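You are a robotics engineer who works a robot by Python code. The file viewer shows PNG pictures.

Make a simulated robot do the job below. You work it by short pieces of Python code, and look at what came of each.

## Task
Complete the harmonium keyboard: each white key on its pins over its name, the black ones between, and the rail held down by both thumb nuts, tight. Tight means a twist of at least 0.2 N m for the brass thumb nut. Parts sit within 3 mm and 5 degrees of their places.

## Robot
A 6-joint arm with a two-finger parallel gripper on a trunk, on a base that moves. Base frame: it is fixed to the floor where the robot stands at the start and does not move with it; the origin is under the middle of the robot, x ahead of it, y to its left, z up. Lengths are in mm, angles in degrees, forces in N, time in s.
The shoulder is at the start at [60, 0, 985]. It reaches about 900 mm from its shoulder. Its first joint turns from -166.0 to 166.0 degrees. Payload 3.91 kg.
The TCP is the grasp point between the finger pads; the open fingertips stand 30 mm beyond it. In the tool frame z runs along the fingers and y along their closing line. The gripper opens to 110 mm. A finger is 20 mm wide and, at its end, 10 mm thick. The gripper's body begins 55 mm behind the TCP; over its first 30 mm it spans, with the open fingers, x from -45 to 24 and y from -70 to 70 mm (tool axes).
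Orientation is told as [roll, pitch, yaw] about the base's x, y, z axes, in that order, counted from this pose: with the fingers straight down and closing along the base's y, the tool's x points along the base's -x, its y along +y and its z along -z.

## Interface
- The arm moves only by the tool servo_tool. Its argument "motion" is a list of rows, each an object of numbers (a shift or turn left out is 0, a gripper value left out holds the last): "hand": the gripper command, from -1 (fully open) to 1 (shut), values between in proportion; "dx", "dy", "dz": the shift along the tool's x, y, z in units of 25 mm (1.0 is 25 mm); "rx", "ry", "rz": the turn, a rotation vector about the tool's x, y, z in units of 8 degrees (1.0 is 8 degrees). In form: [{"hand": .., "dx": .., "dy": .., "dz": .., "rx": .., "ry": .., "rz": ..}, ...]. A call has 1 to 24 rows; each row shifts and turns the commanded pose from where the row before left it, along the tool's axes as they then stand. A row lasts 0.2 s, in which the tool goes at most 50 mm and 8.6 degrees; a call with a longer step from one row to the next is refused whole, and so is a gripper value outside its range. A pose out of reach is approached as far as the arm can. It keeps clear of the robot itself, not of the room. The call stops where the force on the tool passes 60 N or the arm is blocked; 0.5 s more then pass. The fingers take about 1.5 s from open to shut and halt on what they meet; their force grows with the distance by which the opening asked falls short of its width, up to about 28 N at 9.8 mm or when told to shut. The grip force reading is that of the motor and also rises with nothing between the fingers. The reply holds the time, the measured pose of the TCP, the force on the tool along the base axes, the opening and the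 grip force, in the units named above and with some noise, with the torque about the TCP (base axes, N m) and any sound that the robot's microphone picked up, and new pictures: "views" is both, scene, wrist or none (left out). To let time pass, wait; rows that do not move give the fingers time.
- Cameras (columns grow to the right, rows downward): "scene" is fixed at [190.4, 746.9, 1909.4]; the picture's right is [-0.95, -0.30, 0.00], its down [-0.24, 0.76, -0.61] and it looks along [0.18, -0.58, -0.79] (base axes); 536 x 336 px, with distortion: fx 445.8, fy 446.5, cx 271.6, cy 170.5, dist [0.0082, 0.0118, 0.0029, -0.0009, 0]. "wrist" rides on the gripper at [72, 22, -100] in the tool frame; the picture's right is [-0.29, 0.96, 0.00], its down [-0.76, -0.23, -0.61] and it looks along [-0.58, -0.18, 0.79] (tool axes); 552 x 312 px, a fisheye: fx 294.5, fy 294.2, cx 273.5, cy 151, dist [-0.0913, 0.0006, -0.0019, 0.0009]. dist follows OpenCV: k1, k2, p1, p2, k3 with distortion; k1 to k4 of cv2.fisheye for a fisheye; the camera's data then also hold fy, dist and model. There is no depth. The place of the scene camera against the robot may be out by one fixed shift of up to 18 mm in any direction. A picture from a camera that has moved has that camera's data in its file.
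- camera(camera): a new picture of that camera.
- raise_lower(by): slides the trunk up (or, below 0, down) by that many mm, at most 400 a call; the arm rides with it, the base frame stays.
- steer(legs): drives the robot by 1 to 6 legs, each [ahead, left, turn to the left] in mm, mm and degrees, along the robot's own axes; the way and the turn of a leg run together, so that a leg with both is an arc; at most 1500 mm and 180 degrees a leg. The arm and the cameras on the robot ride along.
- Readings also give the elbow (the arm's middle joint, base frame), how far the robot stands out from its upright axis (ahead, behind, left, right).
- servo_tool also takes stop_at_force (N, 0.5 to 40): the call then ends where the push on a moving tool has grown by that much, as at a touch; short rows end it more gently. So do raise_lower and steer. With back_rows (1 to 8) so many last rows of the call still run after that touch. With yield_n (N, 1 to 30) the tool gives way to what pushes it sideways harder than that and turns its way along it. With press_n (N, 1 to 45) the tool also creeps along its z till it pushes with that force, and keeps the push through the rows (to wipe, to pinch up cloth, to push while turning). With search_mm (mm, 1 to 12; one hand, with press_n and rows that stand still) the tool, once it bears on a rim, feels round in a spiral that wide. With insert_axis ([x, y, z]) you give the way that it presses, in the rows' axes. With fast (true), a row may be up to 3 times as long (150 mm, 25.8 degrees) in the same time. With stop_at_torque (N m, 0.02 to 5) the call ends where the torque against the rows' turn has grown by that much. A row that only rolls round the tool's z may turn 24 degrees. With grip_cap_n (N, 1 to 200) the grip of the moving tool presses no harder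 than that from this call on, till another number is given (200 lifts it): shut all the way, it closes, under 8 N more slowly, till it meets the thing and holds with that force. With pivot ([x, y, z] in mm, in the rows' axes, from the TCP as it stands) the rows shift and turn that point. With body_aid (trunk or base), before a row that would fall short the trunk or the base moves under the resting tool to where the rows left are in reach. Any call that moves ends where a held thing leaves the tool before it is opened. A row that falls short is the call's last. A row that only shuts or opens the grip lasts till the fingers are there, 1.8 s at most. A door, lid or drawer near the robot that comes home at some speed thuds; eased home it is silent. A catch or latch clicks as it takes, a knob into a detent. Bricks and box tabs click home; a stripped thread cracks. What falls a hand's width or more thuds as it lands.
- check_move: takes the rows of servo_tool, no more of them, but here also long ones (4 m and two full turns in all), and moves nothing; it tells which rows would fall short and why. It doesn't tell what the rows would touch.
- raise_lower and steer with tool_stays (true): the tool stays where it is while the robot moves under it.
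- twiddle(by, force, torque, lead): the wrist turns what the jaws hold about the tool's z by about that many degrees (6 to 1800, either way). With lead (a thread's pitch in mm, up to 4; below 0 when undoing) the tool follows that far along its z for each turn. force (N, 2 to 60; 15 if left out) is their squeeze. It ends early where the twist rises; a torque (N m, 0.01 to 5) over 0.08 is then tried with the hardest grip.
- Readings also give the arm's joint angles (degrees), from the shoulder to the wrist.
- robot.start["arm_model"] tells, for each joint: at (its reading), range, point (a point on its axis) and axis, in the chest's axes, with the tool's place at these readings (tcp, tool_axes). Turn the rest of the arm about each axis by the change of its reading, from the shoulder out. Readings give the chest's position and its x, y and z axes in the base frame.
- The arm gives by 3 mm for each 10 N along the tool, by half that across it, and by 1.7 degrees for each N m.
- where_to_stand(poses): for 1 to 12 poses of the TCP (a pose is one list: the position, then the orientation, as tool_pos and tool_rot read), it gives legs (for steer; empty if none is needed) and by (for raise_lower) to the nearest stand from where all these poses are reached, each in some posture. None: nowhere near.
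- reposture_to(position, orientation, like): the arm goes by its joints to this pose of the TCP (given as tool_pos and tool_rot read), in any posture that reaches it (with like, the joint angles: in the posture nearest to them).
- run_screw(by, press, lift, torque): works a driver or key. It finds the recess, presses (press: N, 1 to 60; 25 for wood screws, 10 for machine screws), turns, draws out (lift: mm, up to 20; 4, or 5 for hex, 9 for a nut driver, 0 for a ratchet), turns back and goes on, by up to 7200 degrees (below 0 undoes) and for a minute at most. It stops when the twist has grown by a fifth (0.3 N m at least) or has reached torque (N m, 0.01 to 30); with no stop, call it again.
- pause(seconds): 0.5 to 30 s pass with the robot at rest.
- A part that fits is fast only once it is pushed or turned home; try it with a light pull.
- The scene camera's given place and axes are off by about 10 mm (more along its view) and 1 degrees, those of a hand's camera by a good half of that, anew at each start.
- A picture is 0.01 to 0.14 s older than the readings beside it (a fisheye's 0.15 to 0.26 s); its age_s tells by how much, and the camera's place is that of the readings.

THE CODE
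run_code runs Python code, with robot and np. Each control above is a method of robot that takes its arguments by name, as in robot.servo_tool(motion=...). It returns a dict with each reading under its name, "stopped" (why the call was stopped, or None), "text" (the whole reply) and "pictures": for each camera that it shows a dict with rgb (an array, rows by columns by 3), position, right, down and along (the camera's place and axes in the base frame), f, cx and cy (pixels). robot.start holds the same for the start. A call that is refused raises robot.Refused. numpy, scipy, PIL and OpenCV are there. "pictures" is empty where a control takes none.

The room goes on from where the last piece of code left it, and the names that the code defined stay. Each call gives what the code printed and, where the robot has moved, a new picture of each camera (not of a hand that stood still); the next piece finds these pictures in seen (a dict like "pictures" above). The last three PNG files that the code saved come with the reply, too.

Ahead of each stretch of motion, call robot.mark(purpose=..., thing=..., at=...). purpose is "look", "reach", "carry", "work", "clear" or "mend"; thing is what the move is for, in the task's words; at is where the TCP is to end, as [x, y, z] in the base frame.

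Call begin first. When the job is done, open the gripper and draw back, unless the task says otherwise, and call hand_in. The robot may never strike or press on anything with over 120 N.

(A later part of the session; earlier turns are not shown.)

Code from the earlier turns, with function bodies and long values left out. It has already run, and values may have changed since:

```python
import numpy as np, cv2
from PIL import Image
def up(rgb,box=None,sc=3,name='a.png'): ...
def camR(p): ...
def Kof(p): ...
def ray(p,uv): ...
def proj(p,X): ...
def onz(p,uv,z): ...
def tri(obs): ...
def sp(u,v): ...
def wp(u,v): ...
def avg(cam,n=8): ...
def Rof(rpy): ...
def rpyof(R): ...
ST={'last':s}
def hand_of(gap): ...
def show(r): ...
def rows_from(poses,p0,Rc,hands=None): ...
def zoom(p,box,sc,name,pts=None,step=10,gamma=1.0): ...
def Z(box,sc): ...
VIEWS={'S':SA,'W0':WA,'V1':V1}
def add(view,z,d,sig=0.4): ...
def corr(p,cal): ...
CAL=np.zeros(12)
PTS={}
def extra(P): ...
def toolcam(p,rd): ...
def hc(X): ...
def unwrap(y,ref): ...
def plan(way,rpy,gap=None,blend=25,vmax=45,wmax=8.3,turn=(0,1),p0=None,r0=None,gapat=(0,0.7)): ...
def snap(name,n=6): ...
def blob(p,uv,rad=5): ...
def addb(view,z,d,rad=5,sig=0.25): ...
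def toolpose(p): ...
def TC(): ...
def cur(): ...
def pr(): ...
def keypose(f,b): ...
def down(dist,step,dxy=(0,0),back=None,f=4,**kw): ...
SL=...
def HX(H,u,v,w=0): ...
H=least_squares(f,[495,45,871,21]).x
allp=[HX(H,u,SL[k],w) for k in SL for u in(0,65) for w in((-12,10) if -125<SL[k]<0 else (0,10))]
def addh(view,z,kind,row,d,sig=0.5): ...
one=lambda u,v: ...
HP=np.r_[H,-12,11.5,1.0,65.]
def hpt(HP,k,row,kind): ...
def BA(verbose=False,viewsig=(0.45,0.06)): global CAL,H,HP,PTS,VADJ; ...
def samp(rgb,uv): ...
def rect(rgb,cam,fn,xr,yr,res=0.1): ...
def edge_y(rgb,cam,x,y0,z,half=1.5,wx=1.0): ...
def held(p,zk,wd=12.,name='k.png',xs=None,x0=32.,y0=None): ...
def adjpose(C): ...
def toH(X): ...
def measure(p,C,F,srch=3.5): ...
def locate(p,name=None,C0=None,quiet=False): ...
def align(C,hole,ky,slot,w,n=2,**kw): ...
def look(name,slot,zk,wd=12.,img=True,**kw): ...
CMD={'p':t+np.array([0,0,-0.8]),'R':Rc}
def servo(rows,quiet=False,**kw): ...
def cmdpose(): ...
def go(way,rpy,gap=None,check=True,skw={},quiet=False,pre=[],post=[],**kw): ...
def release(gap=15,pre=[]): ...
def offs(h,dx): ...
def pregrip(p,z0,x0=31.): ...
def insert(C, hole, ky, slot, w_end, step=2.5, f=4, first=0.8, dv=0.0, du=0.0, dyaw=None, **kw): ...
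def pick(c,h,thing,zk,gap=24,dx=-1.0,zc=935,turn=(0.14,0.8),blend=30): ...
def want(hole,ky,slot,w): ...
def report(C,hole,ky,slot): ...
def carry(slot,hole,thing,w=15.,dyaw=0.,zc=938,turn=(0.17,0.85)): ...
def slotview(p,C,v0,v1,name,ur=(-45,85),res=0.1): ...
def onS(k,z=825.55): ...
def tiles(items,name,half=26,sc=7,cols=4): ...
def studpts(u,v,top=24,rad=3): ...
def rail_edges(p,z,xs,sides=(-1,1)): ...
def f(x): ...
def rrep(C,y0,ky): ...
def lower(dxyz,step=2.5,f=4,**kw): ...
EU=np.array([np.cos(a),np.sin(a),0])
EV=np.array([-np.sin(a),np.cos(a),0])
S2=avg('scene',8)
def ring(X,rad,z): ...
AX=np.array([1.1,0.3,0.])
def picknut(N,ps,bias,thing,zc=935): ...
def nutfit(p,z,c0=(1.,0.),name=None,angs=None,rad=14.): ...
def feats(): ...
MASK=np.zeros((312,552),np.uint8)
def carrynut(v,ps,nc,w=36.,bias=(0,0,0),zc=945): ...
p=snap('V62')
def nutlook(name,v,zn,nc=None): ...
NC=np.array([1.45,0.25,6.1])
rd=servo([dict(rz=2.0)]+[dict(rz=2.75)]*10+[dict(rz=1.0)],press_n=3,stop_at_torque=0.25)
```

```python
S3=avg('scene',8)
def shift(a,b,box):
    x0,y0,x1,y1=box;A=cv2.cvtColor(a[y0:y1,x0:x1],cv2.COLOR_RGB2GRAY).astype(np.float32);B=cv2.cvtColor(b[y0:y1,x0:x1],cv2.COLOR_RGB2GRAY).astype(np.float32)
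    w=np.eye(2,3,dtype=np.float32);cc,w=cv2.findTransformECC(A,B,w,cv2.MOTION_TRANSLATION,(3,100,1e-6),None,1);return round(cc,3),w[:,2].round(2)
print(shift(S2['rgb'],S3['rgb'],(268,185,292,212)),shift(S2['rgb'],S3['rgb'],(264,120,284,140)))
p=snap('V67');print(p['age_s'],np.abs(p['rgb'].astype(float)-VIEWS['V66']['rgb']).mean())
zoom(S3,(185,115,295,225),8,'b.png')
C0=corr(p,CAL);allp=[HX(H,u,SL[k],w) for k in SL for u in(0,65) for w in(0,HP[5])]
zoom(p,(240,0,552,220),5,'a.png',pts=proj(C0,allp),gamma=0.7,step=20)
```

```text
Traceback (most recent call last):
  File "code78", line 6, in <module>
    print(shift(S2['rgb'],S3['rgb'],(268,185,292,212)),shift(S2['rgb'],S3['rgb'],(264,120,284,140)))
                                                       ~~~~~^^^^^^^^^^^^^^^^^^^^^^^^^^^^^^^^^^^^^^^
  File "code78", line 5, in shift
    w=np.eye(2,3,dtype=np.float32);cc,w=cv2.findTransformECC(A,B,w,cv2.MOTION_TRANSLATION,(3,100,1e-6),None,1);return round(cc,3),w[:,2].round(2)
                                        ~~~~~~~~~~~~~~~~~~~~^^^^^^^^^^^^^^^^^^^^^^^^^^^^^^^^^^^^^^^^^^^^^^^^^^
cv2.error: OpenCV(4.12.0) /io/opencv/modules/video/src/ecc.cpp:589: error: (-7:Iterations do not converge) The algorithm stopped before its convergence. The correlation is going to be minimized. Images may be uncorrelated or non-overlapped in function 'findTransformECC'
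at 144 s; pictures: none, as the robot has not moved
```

```python
p=snap('V67');print(p['age_s'],np.abs(p['rgb'].astype(float)-VIEWS['V66']['rgb']).mean())
zoom(S3,(185,110,295,225),7,'b.png');zoom(S2,(185,110,295,225),7,'c.png')
Image.fromarray(np.hstack([np.array(Image.open('c.png')),np.array(Image.open('b.png'))])).save('b.png')
C0=corr(p,CAL);allp=[HX(H,u,SL[k],w) for k in SL for u in(0,65) for w in(0,HP[5])]
zoom(p,(240,0,552,220),5,'a.png',pts=proj(C0,allp),gamma=0.7,step=20)
```

```text
0.178 1.4262046327263718
at 144 s; pictures: c.png, b.png, a.png
```

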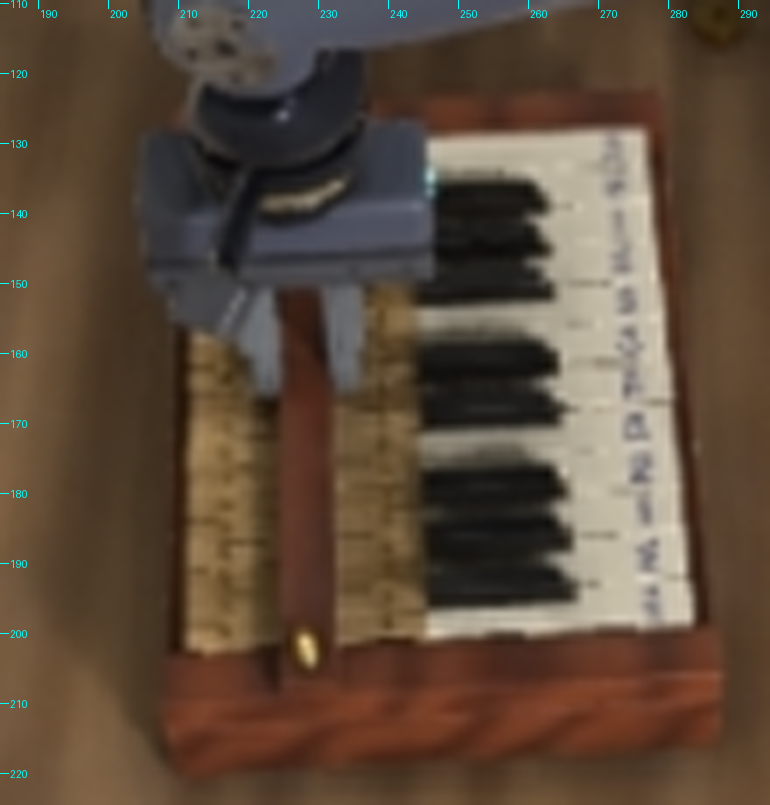

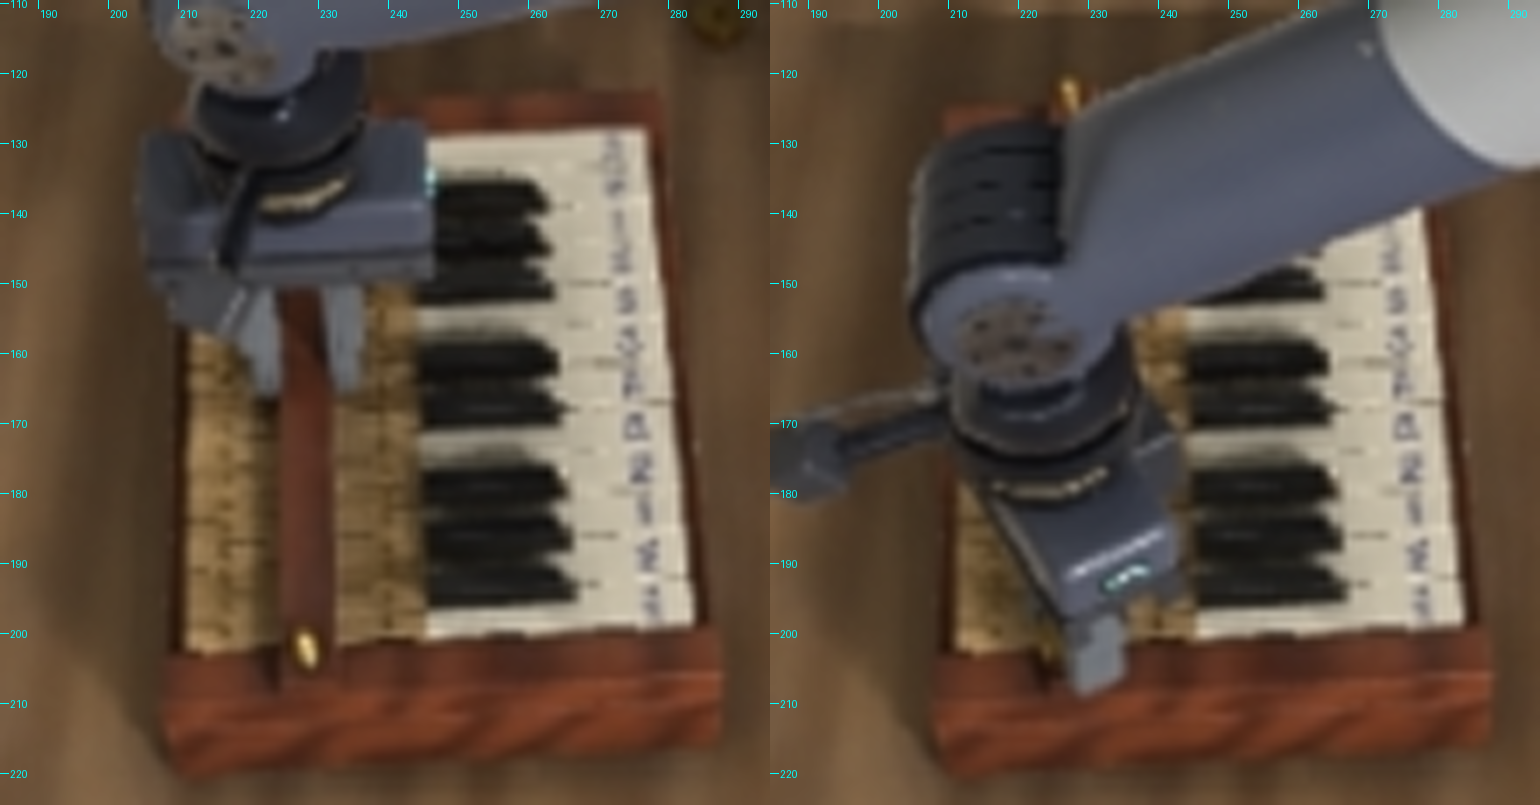

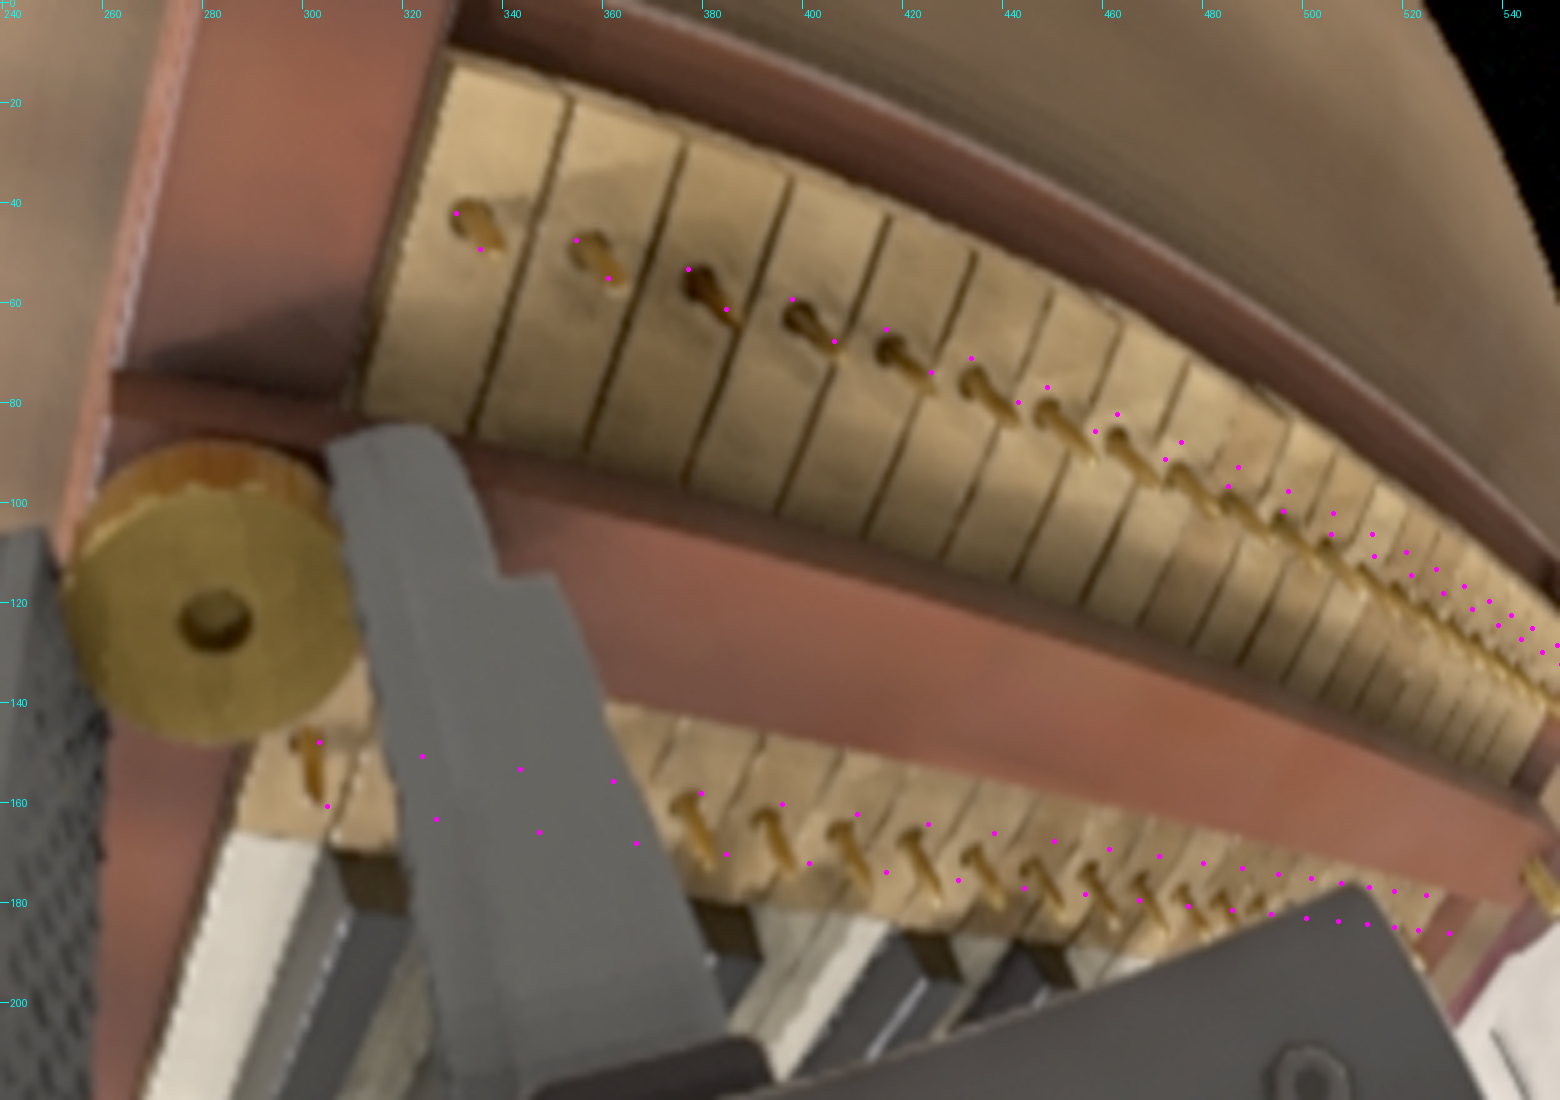

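```python
rd=robot.twiddle(by=1800,force=15,torque=0.3,lead=1.0);ST['last']=rd;print(rd['text'])
```

```text
t: 208.6
tool_pos: [485.7, 151.3, 906.8]
tool_rot: [-0.3, 1.0, -133.9]
ft_force: [0.4, 0.0, -0.1]
mean force: [-0.15, 0.47, -0.1]
wrist_torque: [0.02, -0.03, -0.05]
finger_gap: 38.5
grasp_force: 0.1
joint angles: [-19.1, 33.2, 0.0, 87.0, 0.9, 59.1, 152.7]
elbow: [222.7, 55.3, 1305.0]
trunk travel left (down, up): [-425.0, 165.0]
robot x, y, heading: [-1.4, 0.1, -0.1]
stands out: [577.0, 296.0, 296.0, 296.0]
chest position: [0.8, 0.7, 984.3]
chest axes: [[1.0, 0.0, -0.0007], [0.0, 1.0, -0.0008], [0.0007, 0.0008, 1.0]]
fingers rolled: 1080.0
strokes: 7
at 209 s; pictures: scene, wrist
```

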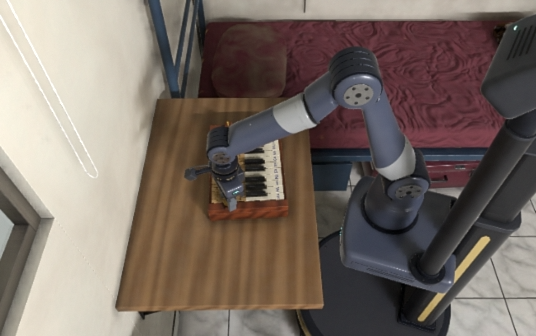

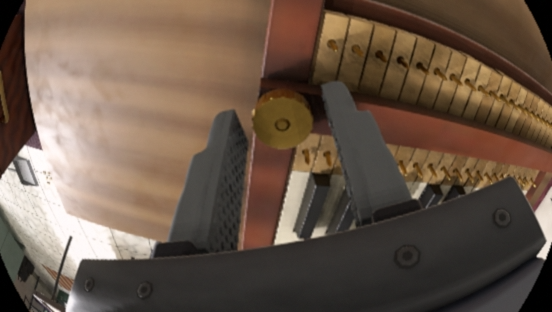

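```python
print(rd['stopped'],rd.keys())
def nutstate(name,v):
    p=snap(name);C,M,rs=locate(p);VADJ[name]=C;t,R=adjpose(C)
    print('tool',toH(t+R@AX).round(2)-[32.5,v,0],rpyof(R).round(2))
    ws=np.arange(24,33,1.0)
    pts=[HX(H,32.5+13*np.cos(a),v+13*np.sin(a),26.5) for a in np.linspace(0,6.28,24)]+[HX(H,32.5,v,w) for w in(26.5,30.5)]
    allp=[HX(H,u,SL[k],w) for k in SL for u in(0,65) for w in(0,HP[5])]
    zoom(p,(220,30,380,180),8,'a.png',pts=proj(C,np.r_[pts,allp]),gamma=0.7,step=20)
    return p,C
p,C=nutstate('V68',101)
```

```text
None dict_keys(['stopped', 'text', 't', 'tool_pos', 'tool_rot', 'ft_force', 'mean force', 'wrist_torque', 'finger_gap', 'grasp_force', 'joint angles', 'elbow', 'trunk travel left (down, up)', 'robot x, y, heading', 'stands out', 'chest position', 'chest axes', 'fingers rolled', 'strokes', 'pictures'])
locate: shift [-0.25 -0.74 -0.48] [ 0.03  0.   -0.01] {'pin': (23, 0.07), 'seam': (28, 0.08), 'wb': (1, 0.05), 'tail': (1, 1.8)}
tool [[-0.13 -0.3  33.8 ]] [  -0.25    1.01 -134.12]
at 209 s; pictures: a.png
```

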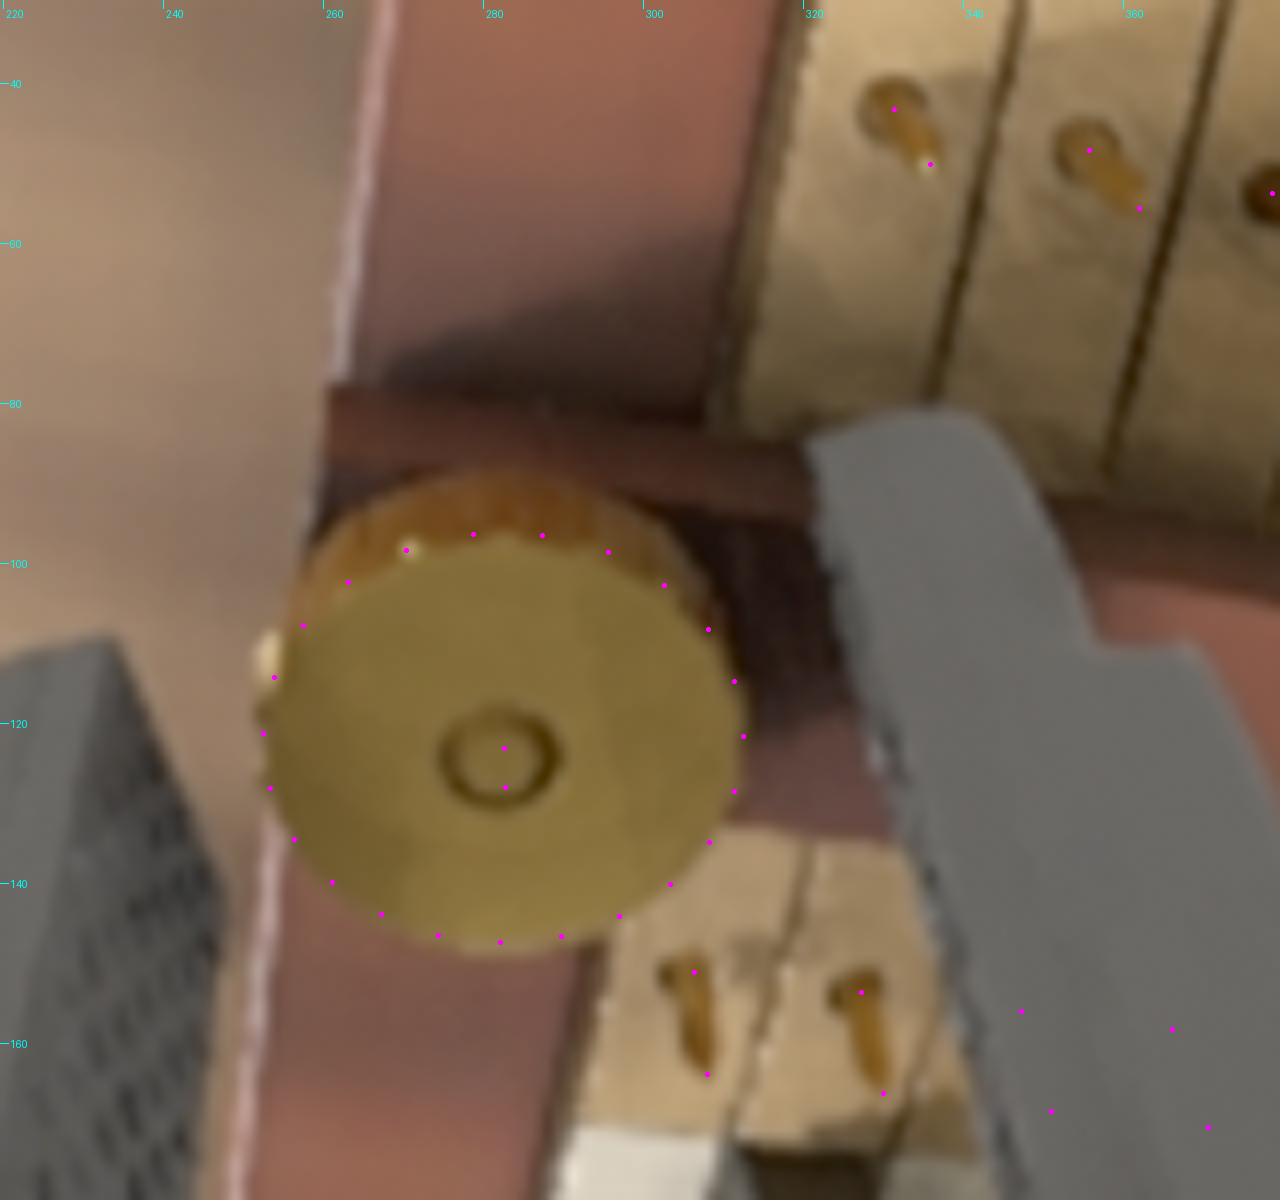

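```python
rd=robot.twiddle(by=900,force=15,torque=0.3,lead=1.0);ST['last']=rd;print(rd['text'])
p,C=nutstate('V69',101)
```

```text
t: 241.2
tool_pos: [485.4, 151.3, 906.8]
tool_rot: [0.3, -0.6, -8.8]
ft_force: [-0.1, 0.2, 0.2]
mean force: [0.05, -0.24, -0.27]
wrist_torque: [-0.01, 0.01, 0.03]
finger_gap: 37.1
grasp_force: 0.2
joint angles: [-19.5, 33.2, 0.0, 86.9, 0.0, 59.2, 28.2]
elbow: [225.0, 55.7, 1304.0]
trunk travel left (down, up): [-425.0, 165.0]
robot x, y, heading: [-1.4, 0.1, -0.1]
stands out: [538.0, 296.0, 296.0, 296.0]
chest position: [0.8, 0.7, 984.3]
chest axes: [[1.0, 0.0, -0.0007], [0.0, 1.0, -0.0008], [0.0007, 0.0008, 1.0]]
fingers rolled: 220.0
strokes: 4
stopped: the twist at the wrist rose to the torque asked for
locate: shift [-0.32 -0.22 -0.13] [-0.    0.03 -0.02] {'pin': (16, 0.28), 'seam': (16, 0.09), 'wb': (10, 0.7)}
tool [[-0.65 -0.58 33.54]] [ 0.35 -0.55 -8.68]
at 241 s; pictures: scene, wrist, a.png
```

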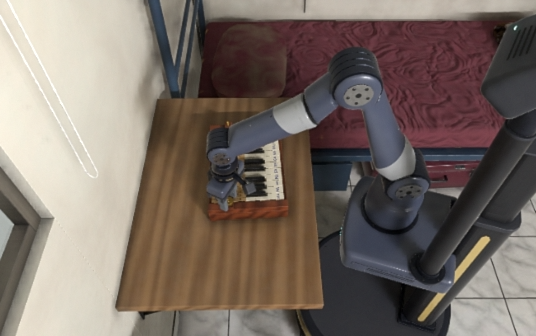

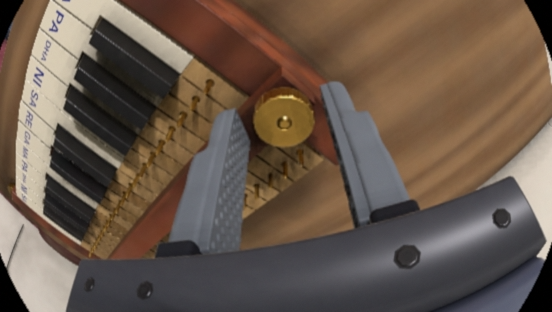

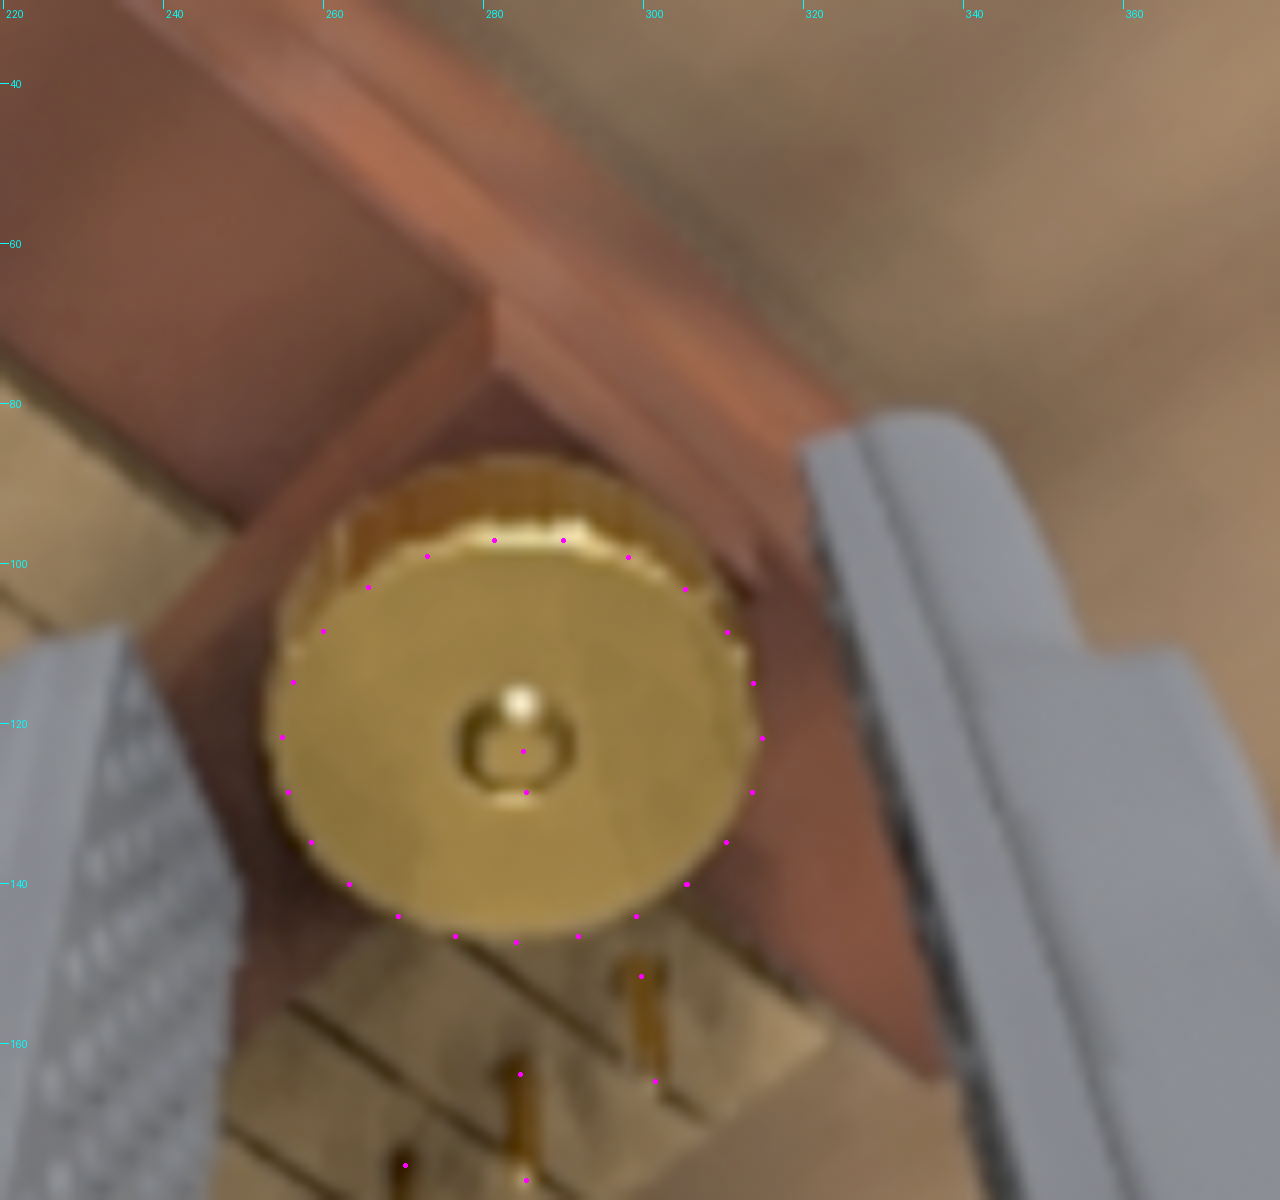

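```python
t,R=adjpose(C);CMD['p']=t+np.array([0.5,0,0.3]);CMD['R']=Rof([0.3,-0.57,-8.75]);ST['yaw']=-8.75;ST['gap']=37.
robot.mark(purpose='clear',thing='thumb nut',at=(t+[0,0,35]).tolist())
rd=picknut(PTS['N1']+[0.3,0.3,0],65,np.array([0,0,0.3]),'thumb nut',zc=945)
p=snap('V70');t,rp=cur();zn=0.5*(t[2]+rd['tool_pos'][2])-827.9;print(zn)
nc,nr=nutfit(p,zn,name='a.png',rad=13.)
```

```text
{'t': 244.9, 'tool_pos': [443.0, -280.9, 833.7], 'tool_rot': [0.1, -0.2, 65.0], 'ft_force': [-0.2, 0.3, -1.0], 'wrist_torque': [0.0, 0.0, 0.02], 'finger_gap': 41.4, 'grasp_force': 0.0, 'stopped': None}
   joint angles: [36.4, 43.4, 0.0, 84.8, 0.2, 52.0, -101.6] | joints allow a turn about the tool's z of: [270.0, -70.0]
   pose [ 442.5 -280.4  833.2] [ 5.000e-02 -2.200e-01  6.512e+01] minus commanded [ 0.3 -0.7 -1.7] [ 0.22 -0.05  0.12]
5.5269086637187
nut hole [ 2.19 -0.28  5.53] dia px 13.5 radii [13.  12.9 13.  13.  13.  13.  13.  13.2 13.  13.2 13.1 13.2 13.  13.1
 13.1]
at 245 s; pictures: scene, wrist, a.png
```

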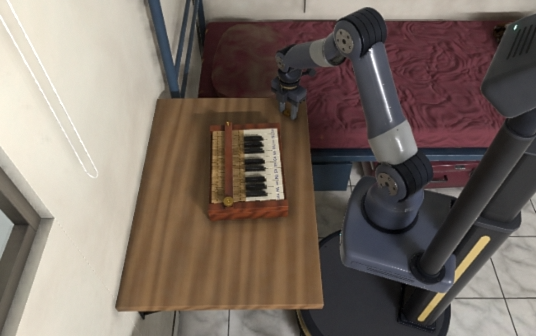

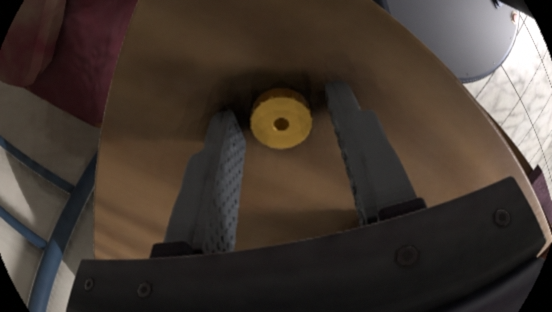

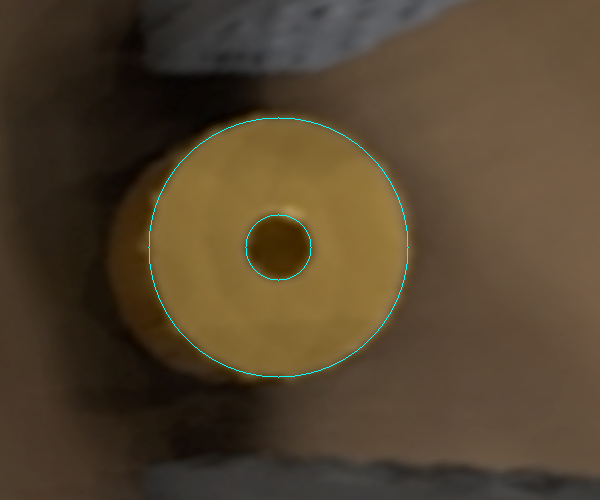

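```python
rd=servo([dict(dx=0.8/25,dy=-0.4/25,dz=-0.6/25),dict(hand=1.0)]);ST['gap']=0
p=snap('V71');t,rp=cur();zn=0.5*(0.5*(t[2]+rd['tool_pos'][2])-827.9+6.1);print(zn)
nc,nr=nutfit(p,zn,rad=13.)
rd=carrynut(-189,138,nc,w=35,bias=np.array([-0.3,-0.3,0.5]))
C,q=nutlook('V72',-189,zn)
```

```text
{'t': 245.8, 'tool_pos': [442.2, -281.4, 834.4], 'tool_rot': [0.2, -0.2, 65.0], 'ft_force': [0.0, -0.6, -0.2], 'wrist_torque': [-0.01, 0.02, -0.01], 'finger_gap': 24.3, 'grasp_force': 28.0, 'stopped': None}
   joint angles: [36.5, 43.3, 0.0, 84.7, 0.2, 52.1, -101.7] | joints allow a turn about the tool's z of: [270.0, -70.0]
   pose [ 441.2 -280.9  832.5] [ 0.2  -0.14 65.15] minus commanded [-1.1 -0.4 -3. ] [0.21 0.13 0.15]
5.82347784745308
nut hole [0.9  0.23 5.82] dia px 13.3 radii [12.4 13.2 13.  13.1 13.1 13.1 13.2 13.2 13.3 13.3 13.  12.9 13.2 12.9
 12.8]
{'t': 248.9, 'tool_pos': [592.4, -116.3, 925.8], 'tool_rot': [-0.1, 0.3, 138.1], 'ft_force': [0.4, 0.6, -0.5], 'wrist_torque': [0.01, -0.02, -0.02], 'finger_gap': 24.3, 'grasp_force': 27.8, 'stopped': None}
   joint angles: [12.5, 44.4, 0.0, 64.1, 0.1, 71.3, -150.5] | joints allow a turn about the tool's z of: [320.0, -20.0]
   pose [ 591.1 -115.8  923.9] [-4.0000e-02  1.2000e-01  1.3798e+02] minus commanded [ 1.1  1.9 -3.4] [-0.05 -0.12 -0.02]
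locate: shift [-0.58  0.79  0.69] [ 0.02 -0.    0.  ] {'pin': (1, 0.07), 'seam': (2, 0.09), 'tail': (2, 0.16)}
nut hole [0.58 0.26 5.82] dia px 13.9 radii [12.5 12.9 12.8 12.7 12.8 12.8 12.9 12.9 12.7 12.6 12.7 12.8 12.8 13.2
 12.9]
nut underside vs stud [ 0.88  2.46 32.78] tool [ 590.54 -115.03  924.58] [-5.0000e-02  1.0000e-01  1.3798e+02]
at 249 s; pictures: scene, wrist, a.png
```

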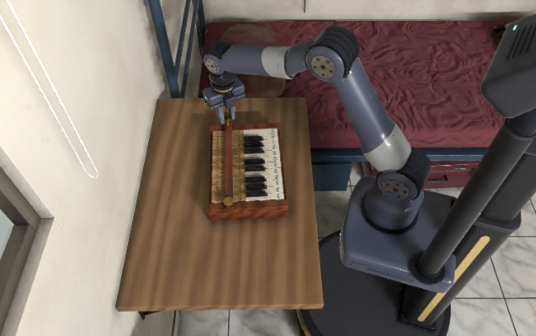

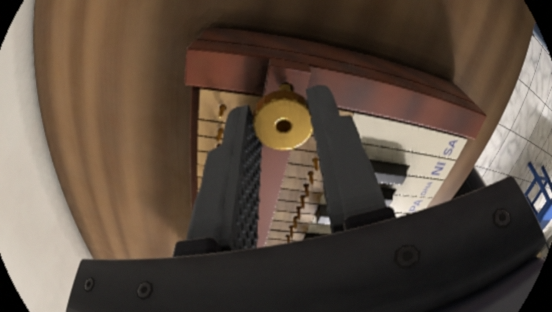

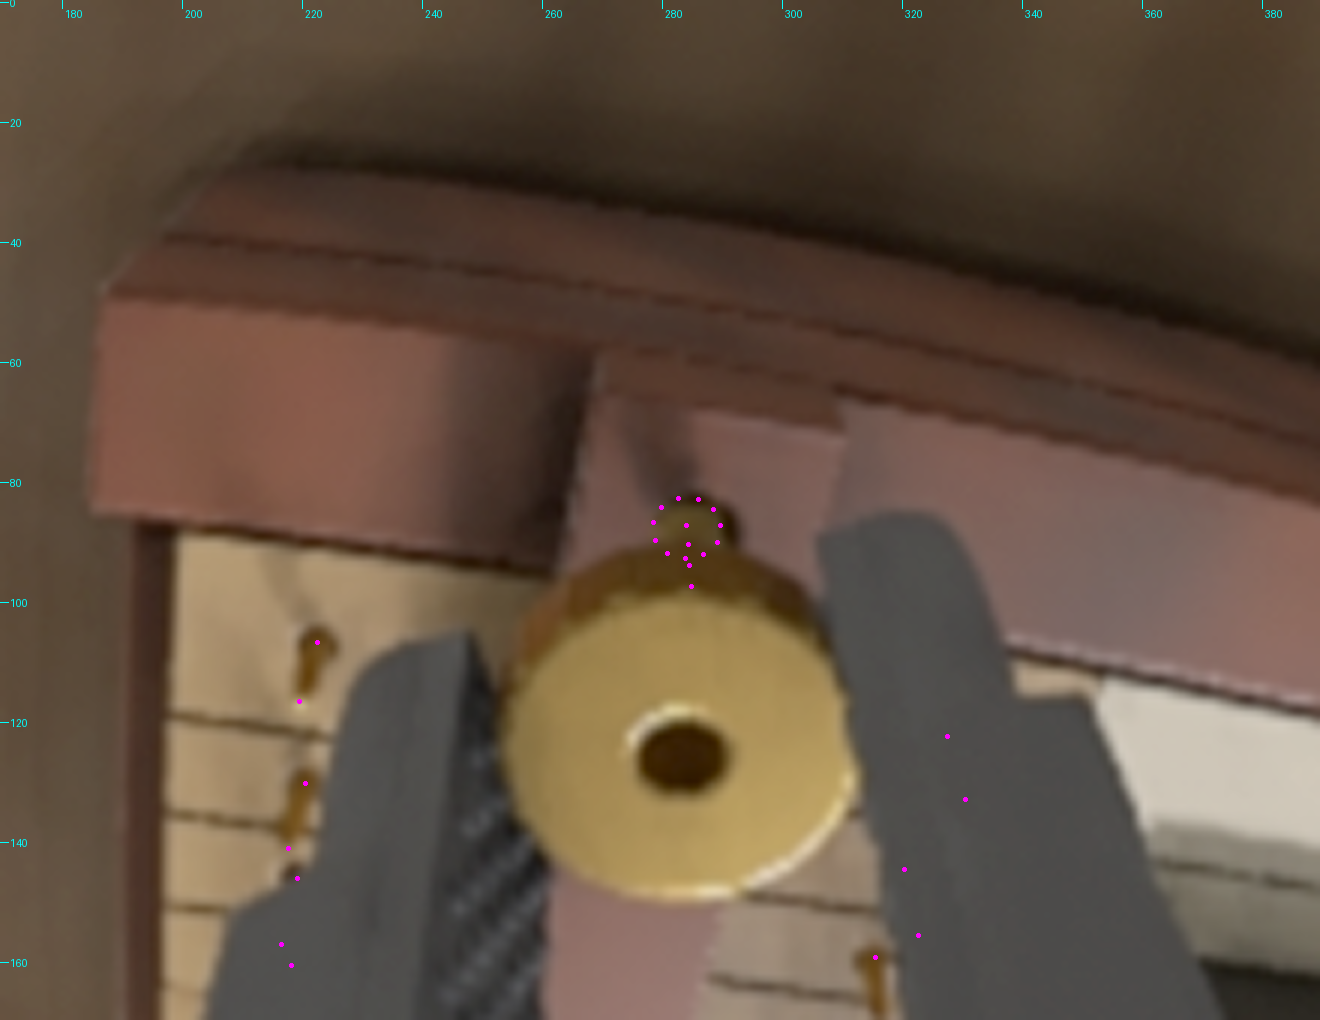

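```python
MASK=np.zeros((312,552),np.uint8)
cv2.fillPoly(MASK,[np.array([(229,106),(248,100),(256,86),(296,84),(306,84),(332,84),(340,112),(354,114),(392,205),(552,170),(552,312),(0,312),(0,255),(182,238),(203,148),(222,141)])],1)
def feats():
    F=[]
    for v in [88/7*k for k in range(1,7)]+[-66-88/7*5,-66-88/7*6,-154.]:
        for u in(-100,-85,-30,5,11,16,49,54,59,72,76): F.append(('seam',(u,v,0),(1,0,0),2.5)) if (u>-20 or (v==-154)) else None
    for k in('SAr','NI','DHA','NIl','DHAl','PAl','MAl'):
        for dv in((-8,-6,-2,2,6) if k=='SAr' else(-3,3)): F.append(('wb',(-15,SL[k]+dv,0),(0,1,0),1.5))
    for k in('NIl','A#l','DHAl','G#l','PAl','F#l','SAr','NI','A#','DHA'): F.append(('tail',(80,SL[k],0),(0,1,0),2.))
    for k in SL:
        for u in(0,65): F.append(('pin',(u,SL[k],5.5),(0,0,1),2.5))
    return F
NC=np.array([0.75,0.25,5.8])
C,M,rs=locate(VIEWS['V72']);t,R=adjpose(C);q=(toH(t+R@(NC+[0,0,14]))-[32.2,-189.1,0])[0];print(q)
rd=lower(-q[0]*0.9*EU-q[1]*0.85*EV+[0,0,-(q[2]-29.0)],step=2)
C,q=nutlook('V73',-189,5.8,NC)
```

```text
locate: shift [-0.61  0.71  0.69] [ 0.02 -0.01  0.04] {'pin': (2, 0.08), 'seam': (6, 0.2), 'tail': (4, 0.07)}
[ 1.20876731  2.34151734 32.79685124]
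{'t': 249.6, 'tool_pos': [589.2, -120.1, 919.8], 'tool_rot': [-0.1, 0.3, 138.0], 'ft_force': [0.8, 0.7, -0.8], 'wrist_torque': [0.01, 0.02, 0.0], 'finger_gap': 24.3, 'grasp_force': 28.4, 'stopped': None}
   joint angles: [12.9, 44.4, 0.0, 64.7, 0.1, 70.6, -150.8] | joints allow a turn about the tool's z of: [320.0, -20.0]
   pose [ 589.3 -120.   920.9] [-8.0000e-02  2.0000e-01  1.3796e+02] minus commanded [-0.4  0.  -2.6] [-0.07 -0.2  -0.04]
locate: shift [-0.49  1.78  1.51] [0.01 0.02 0.03] {'pin': (2, 0.03), 'seam': (6, 0.12), 'tail': (4, 0.08)}
nut underside vs stud [-1.690e+00 -3.000e-02  3.062e+01] tool [ 588.85 -118.16  922.4 ] [-1.1000e-01  2.0000e-01  1.3797e+02]
at 250 s; pictures: scene, wrist, a.png
```

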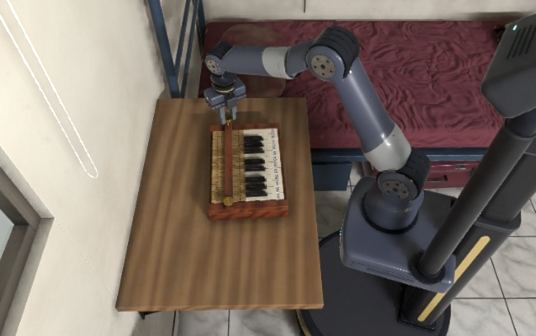

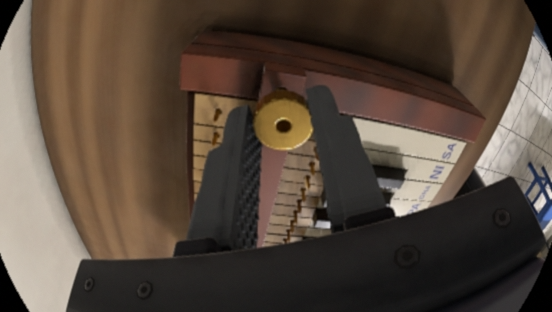

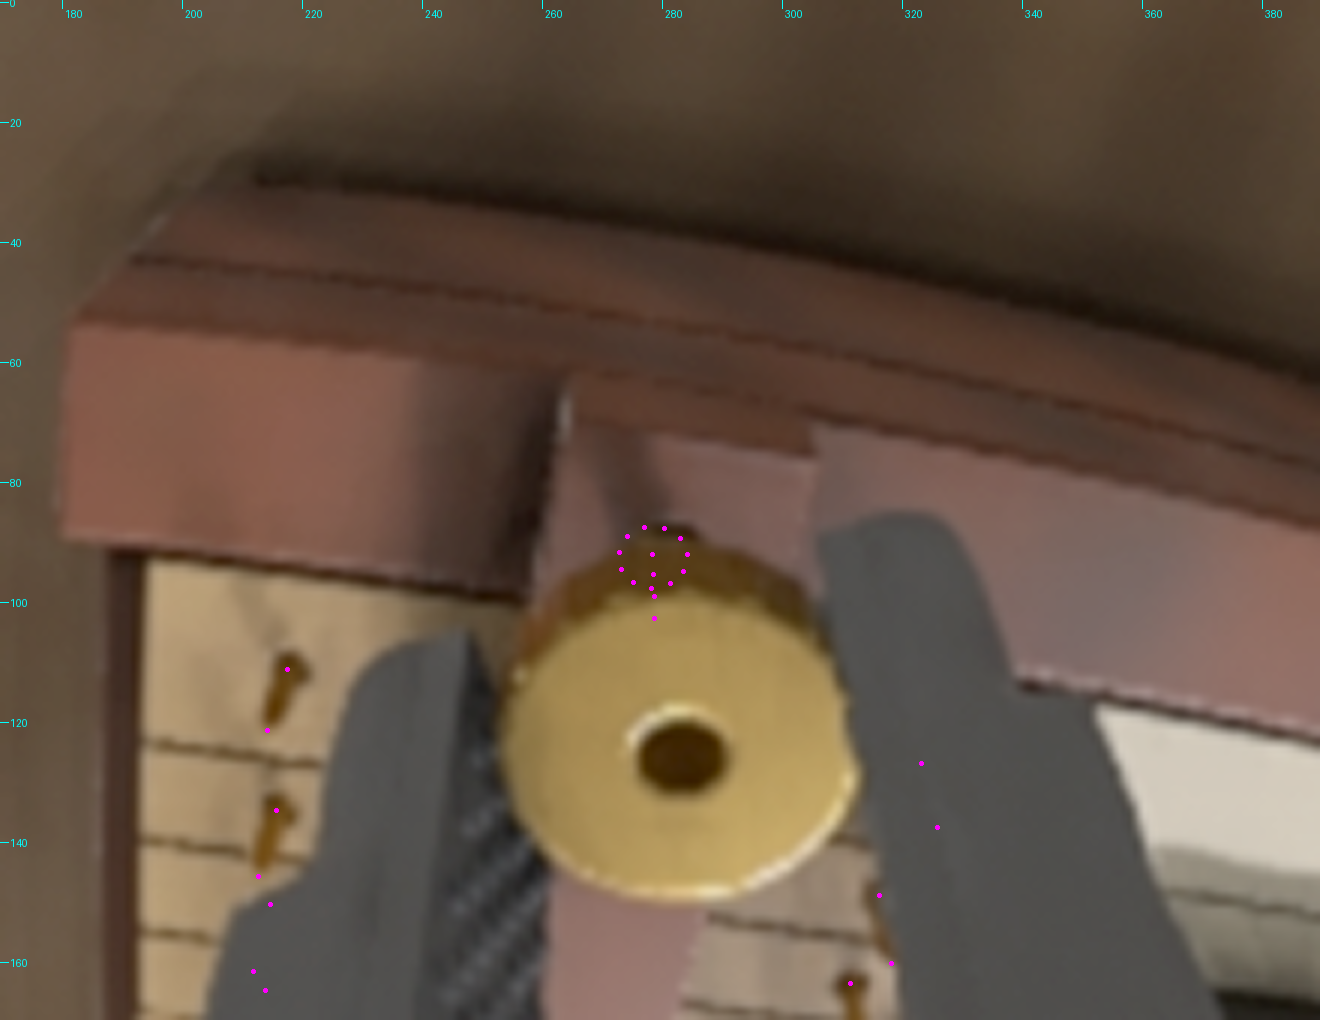

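```python
p0,R1=CMD['p'].copy(),CMD['R'].copy();d=1.0*EU
zs=[0.6,1.5,3,4.5,6,8,10,12,13,14,15,16,17]
poses=[(p0+d-[0,0,z],R1) for z in zs]
rd=servo(rows_from(poses,p0,R1),stop_at_force=3)
C,q=nutlook('V74',-189,5.8,NC);nutfit(VIEWS['V74'],5.8,rad=13.)
```

```text
{'t': 251.3, 'tool_pos': [589.4, -119.8, 918.7], 'tool_rot': [-0.2, 0.2, 138.1], 'ft_force': [0.8, 0.9, -1.4], 'wrist_torque': [0.04, -0.02, 0.01], 'finger_gap': 24.3, 'grasp_force': 27.9, 'stopped': "stopped in row 6: the force on the tool changed by as much as was asked; the commanded pose now lies on the row's line, as far along as the tool got"}
   joint angles: [12.8, 44.7, 0.0, 64.8, 0.1, 70.2, -150.8] | joints allow a turn about the tool's z of: [320.0, -20.0] | stopped in row 6: the force on the tool changed by as much as was asked; the commanded pose now lies on the row's line, as far along as the tool got
   pose [ 589.7 -117.8  918.7] [-1.2000e-01  1.9000e-01  1.3796e+02] minus commanded [-1.   1.8  0. ] [-0.04 -0.22 -0.04]
locate: shift [-0.43 -0.55 -0.34] [-0.02 -0.02  0.02] {'pin': (1, 0.13), 'seam': (6, 0.05), 'tail': (4, 0.12)}
nut underside vs stud [-1.37 -0.42 26.58] tool [ 589.29 -118.4   918.36] [-1.1000e-01  2.0000e-01  1.3799e+02]
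nut hole [0.61 0.26 5.8 ] dia px 13.9 radii [12.6 12.8 12.8 12.8 12.8 12.9 12.9 13.  12.7 12.7 12.7 12.7 12.7 13.3
 12.8]
at 251 s; pictures: scene, wrist, a.png
```

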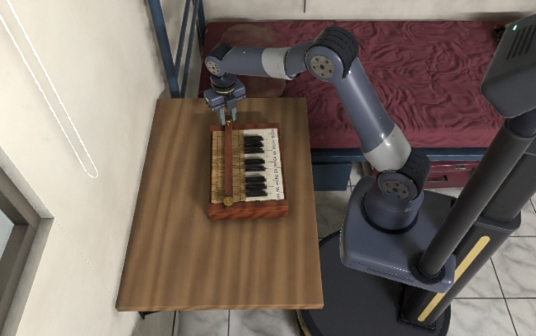

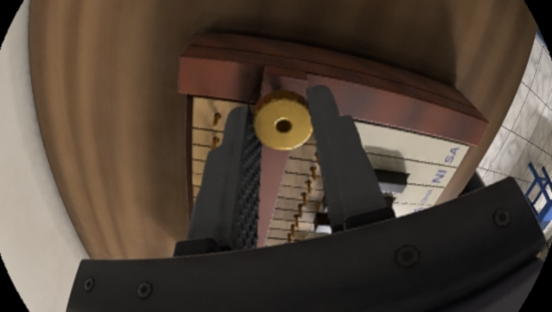

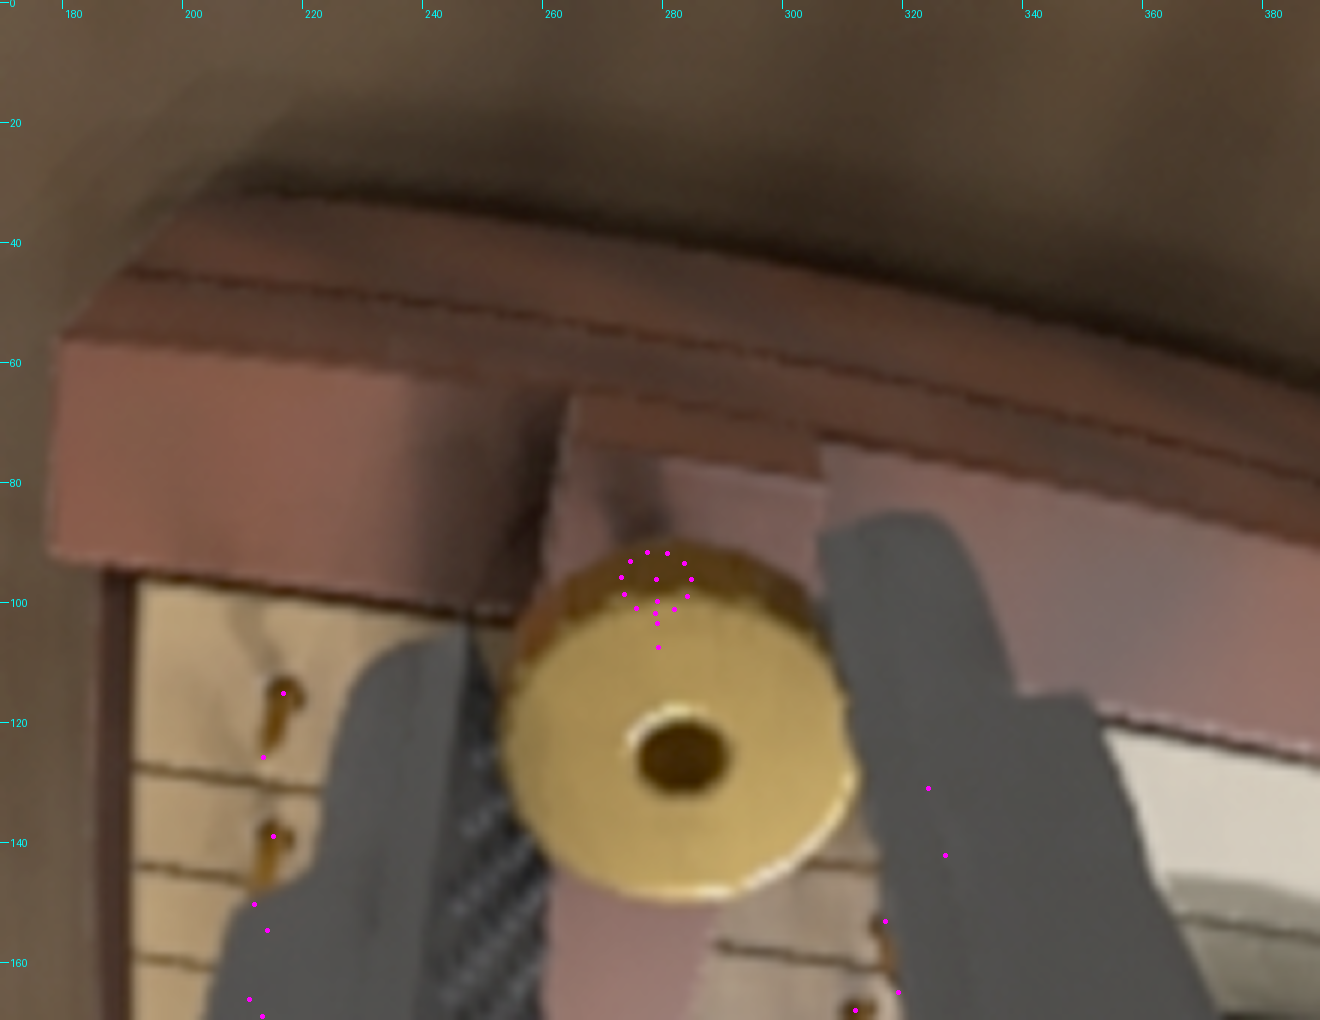

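```python
p0,R1=CMD['p'].copy(),CMD['R'].copy();d=1.05*EU+0.35*EV
zs=[-0.4,-0.4,0.6,1.6,3,5,7,8.5,9.5,10.5,11.5,12.5]
poses=[(p0+d-[0,0,z],R1) for z in zs]
rd=servo(rows_from(poses,p0,R1),stop_at_force=3)
C,q=nutlook('V75',-189,5.8,NC);nutfit(VIEWS['V75'],5.8,rad=13.)
```

```text
{'t': 254.1, 'tool_pos': [590.8, -119.2, 908.1], 'tool_rot': [-0.1, 0.3, 138.0], 'ft_force': [1.1, -0.7, -0.6], 'wrist_torque': [0.07, -0.01, -0.03], 'finger_gap': 24.3, 'grasp_force': 27.6, 'stopped': "stopped in row 11: the force on the tool changed by as much as was asked; the commanded pose now lies on the row's line, as far along as the tool got"}
   joint angles: [12.7, 45.5, 0.0, 65.3, 0.1, 68.9, -150.7] | joints allow a turn about the tool's z of: [320.0, -20.0] | stopped in row 11: the force on the tool changed by as much as was asked; the commanded pose now lies on the row's line, as far along as the tool got
   pose [ 589.9 -117.5  907.8] [-7.0000e-02  1.8000e-01  1.3788e+02] minus commanded [-1.7  1.4  0. ] [-0.07 -0.18 -0.12]
locate: shift [-0.14 -0.    0.07] [ 0.   -0.    0.06] {'pin': (1, 0.11), 'seam': (5, 0.2), 'tail': (4, 0.03)}
nut underside vs stud [-0.66  0.26 16.09] tool [ 589.72 -117.52  907.87] [-1.0000e-01  1.9000e-01  1.3793e+02]
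nut hole [0.7  0.26 5.8 ] dia px 14.0 radii [12.6 13.  12.8 12.8 12.9 12.9 12.9 12.9 12.7 12.6 12.8 12.7 12.7 12.7
 12.8]
at 254 s; pictures: scene, wrist, a.png
```

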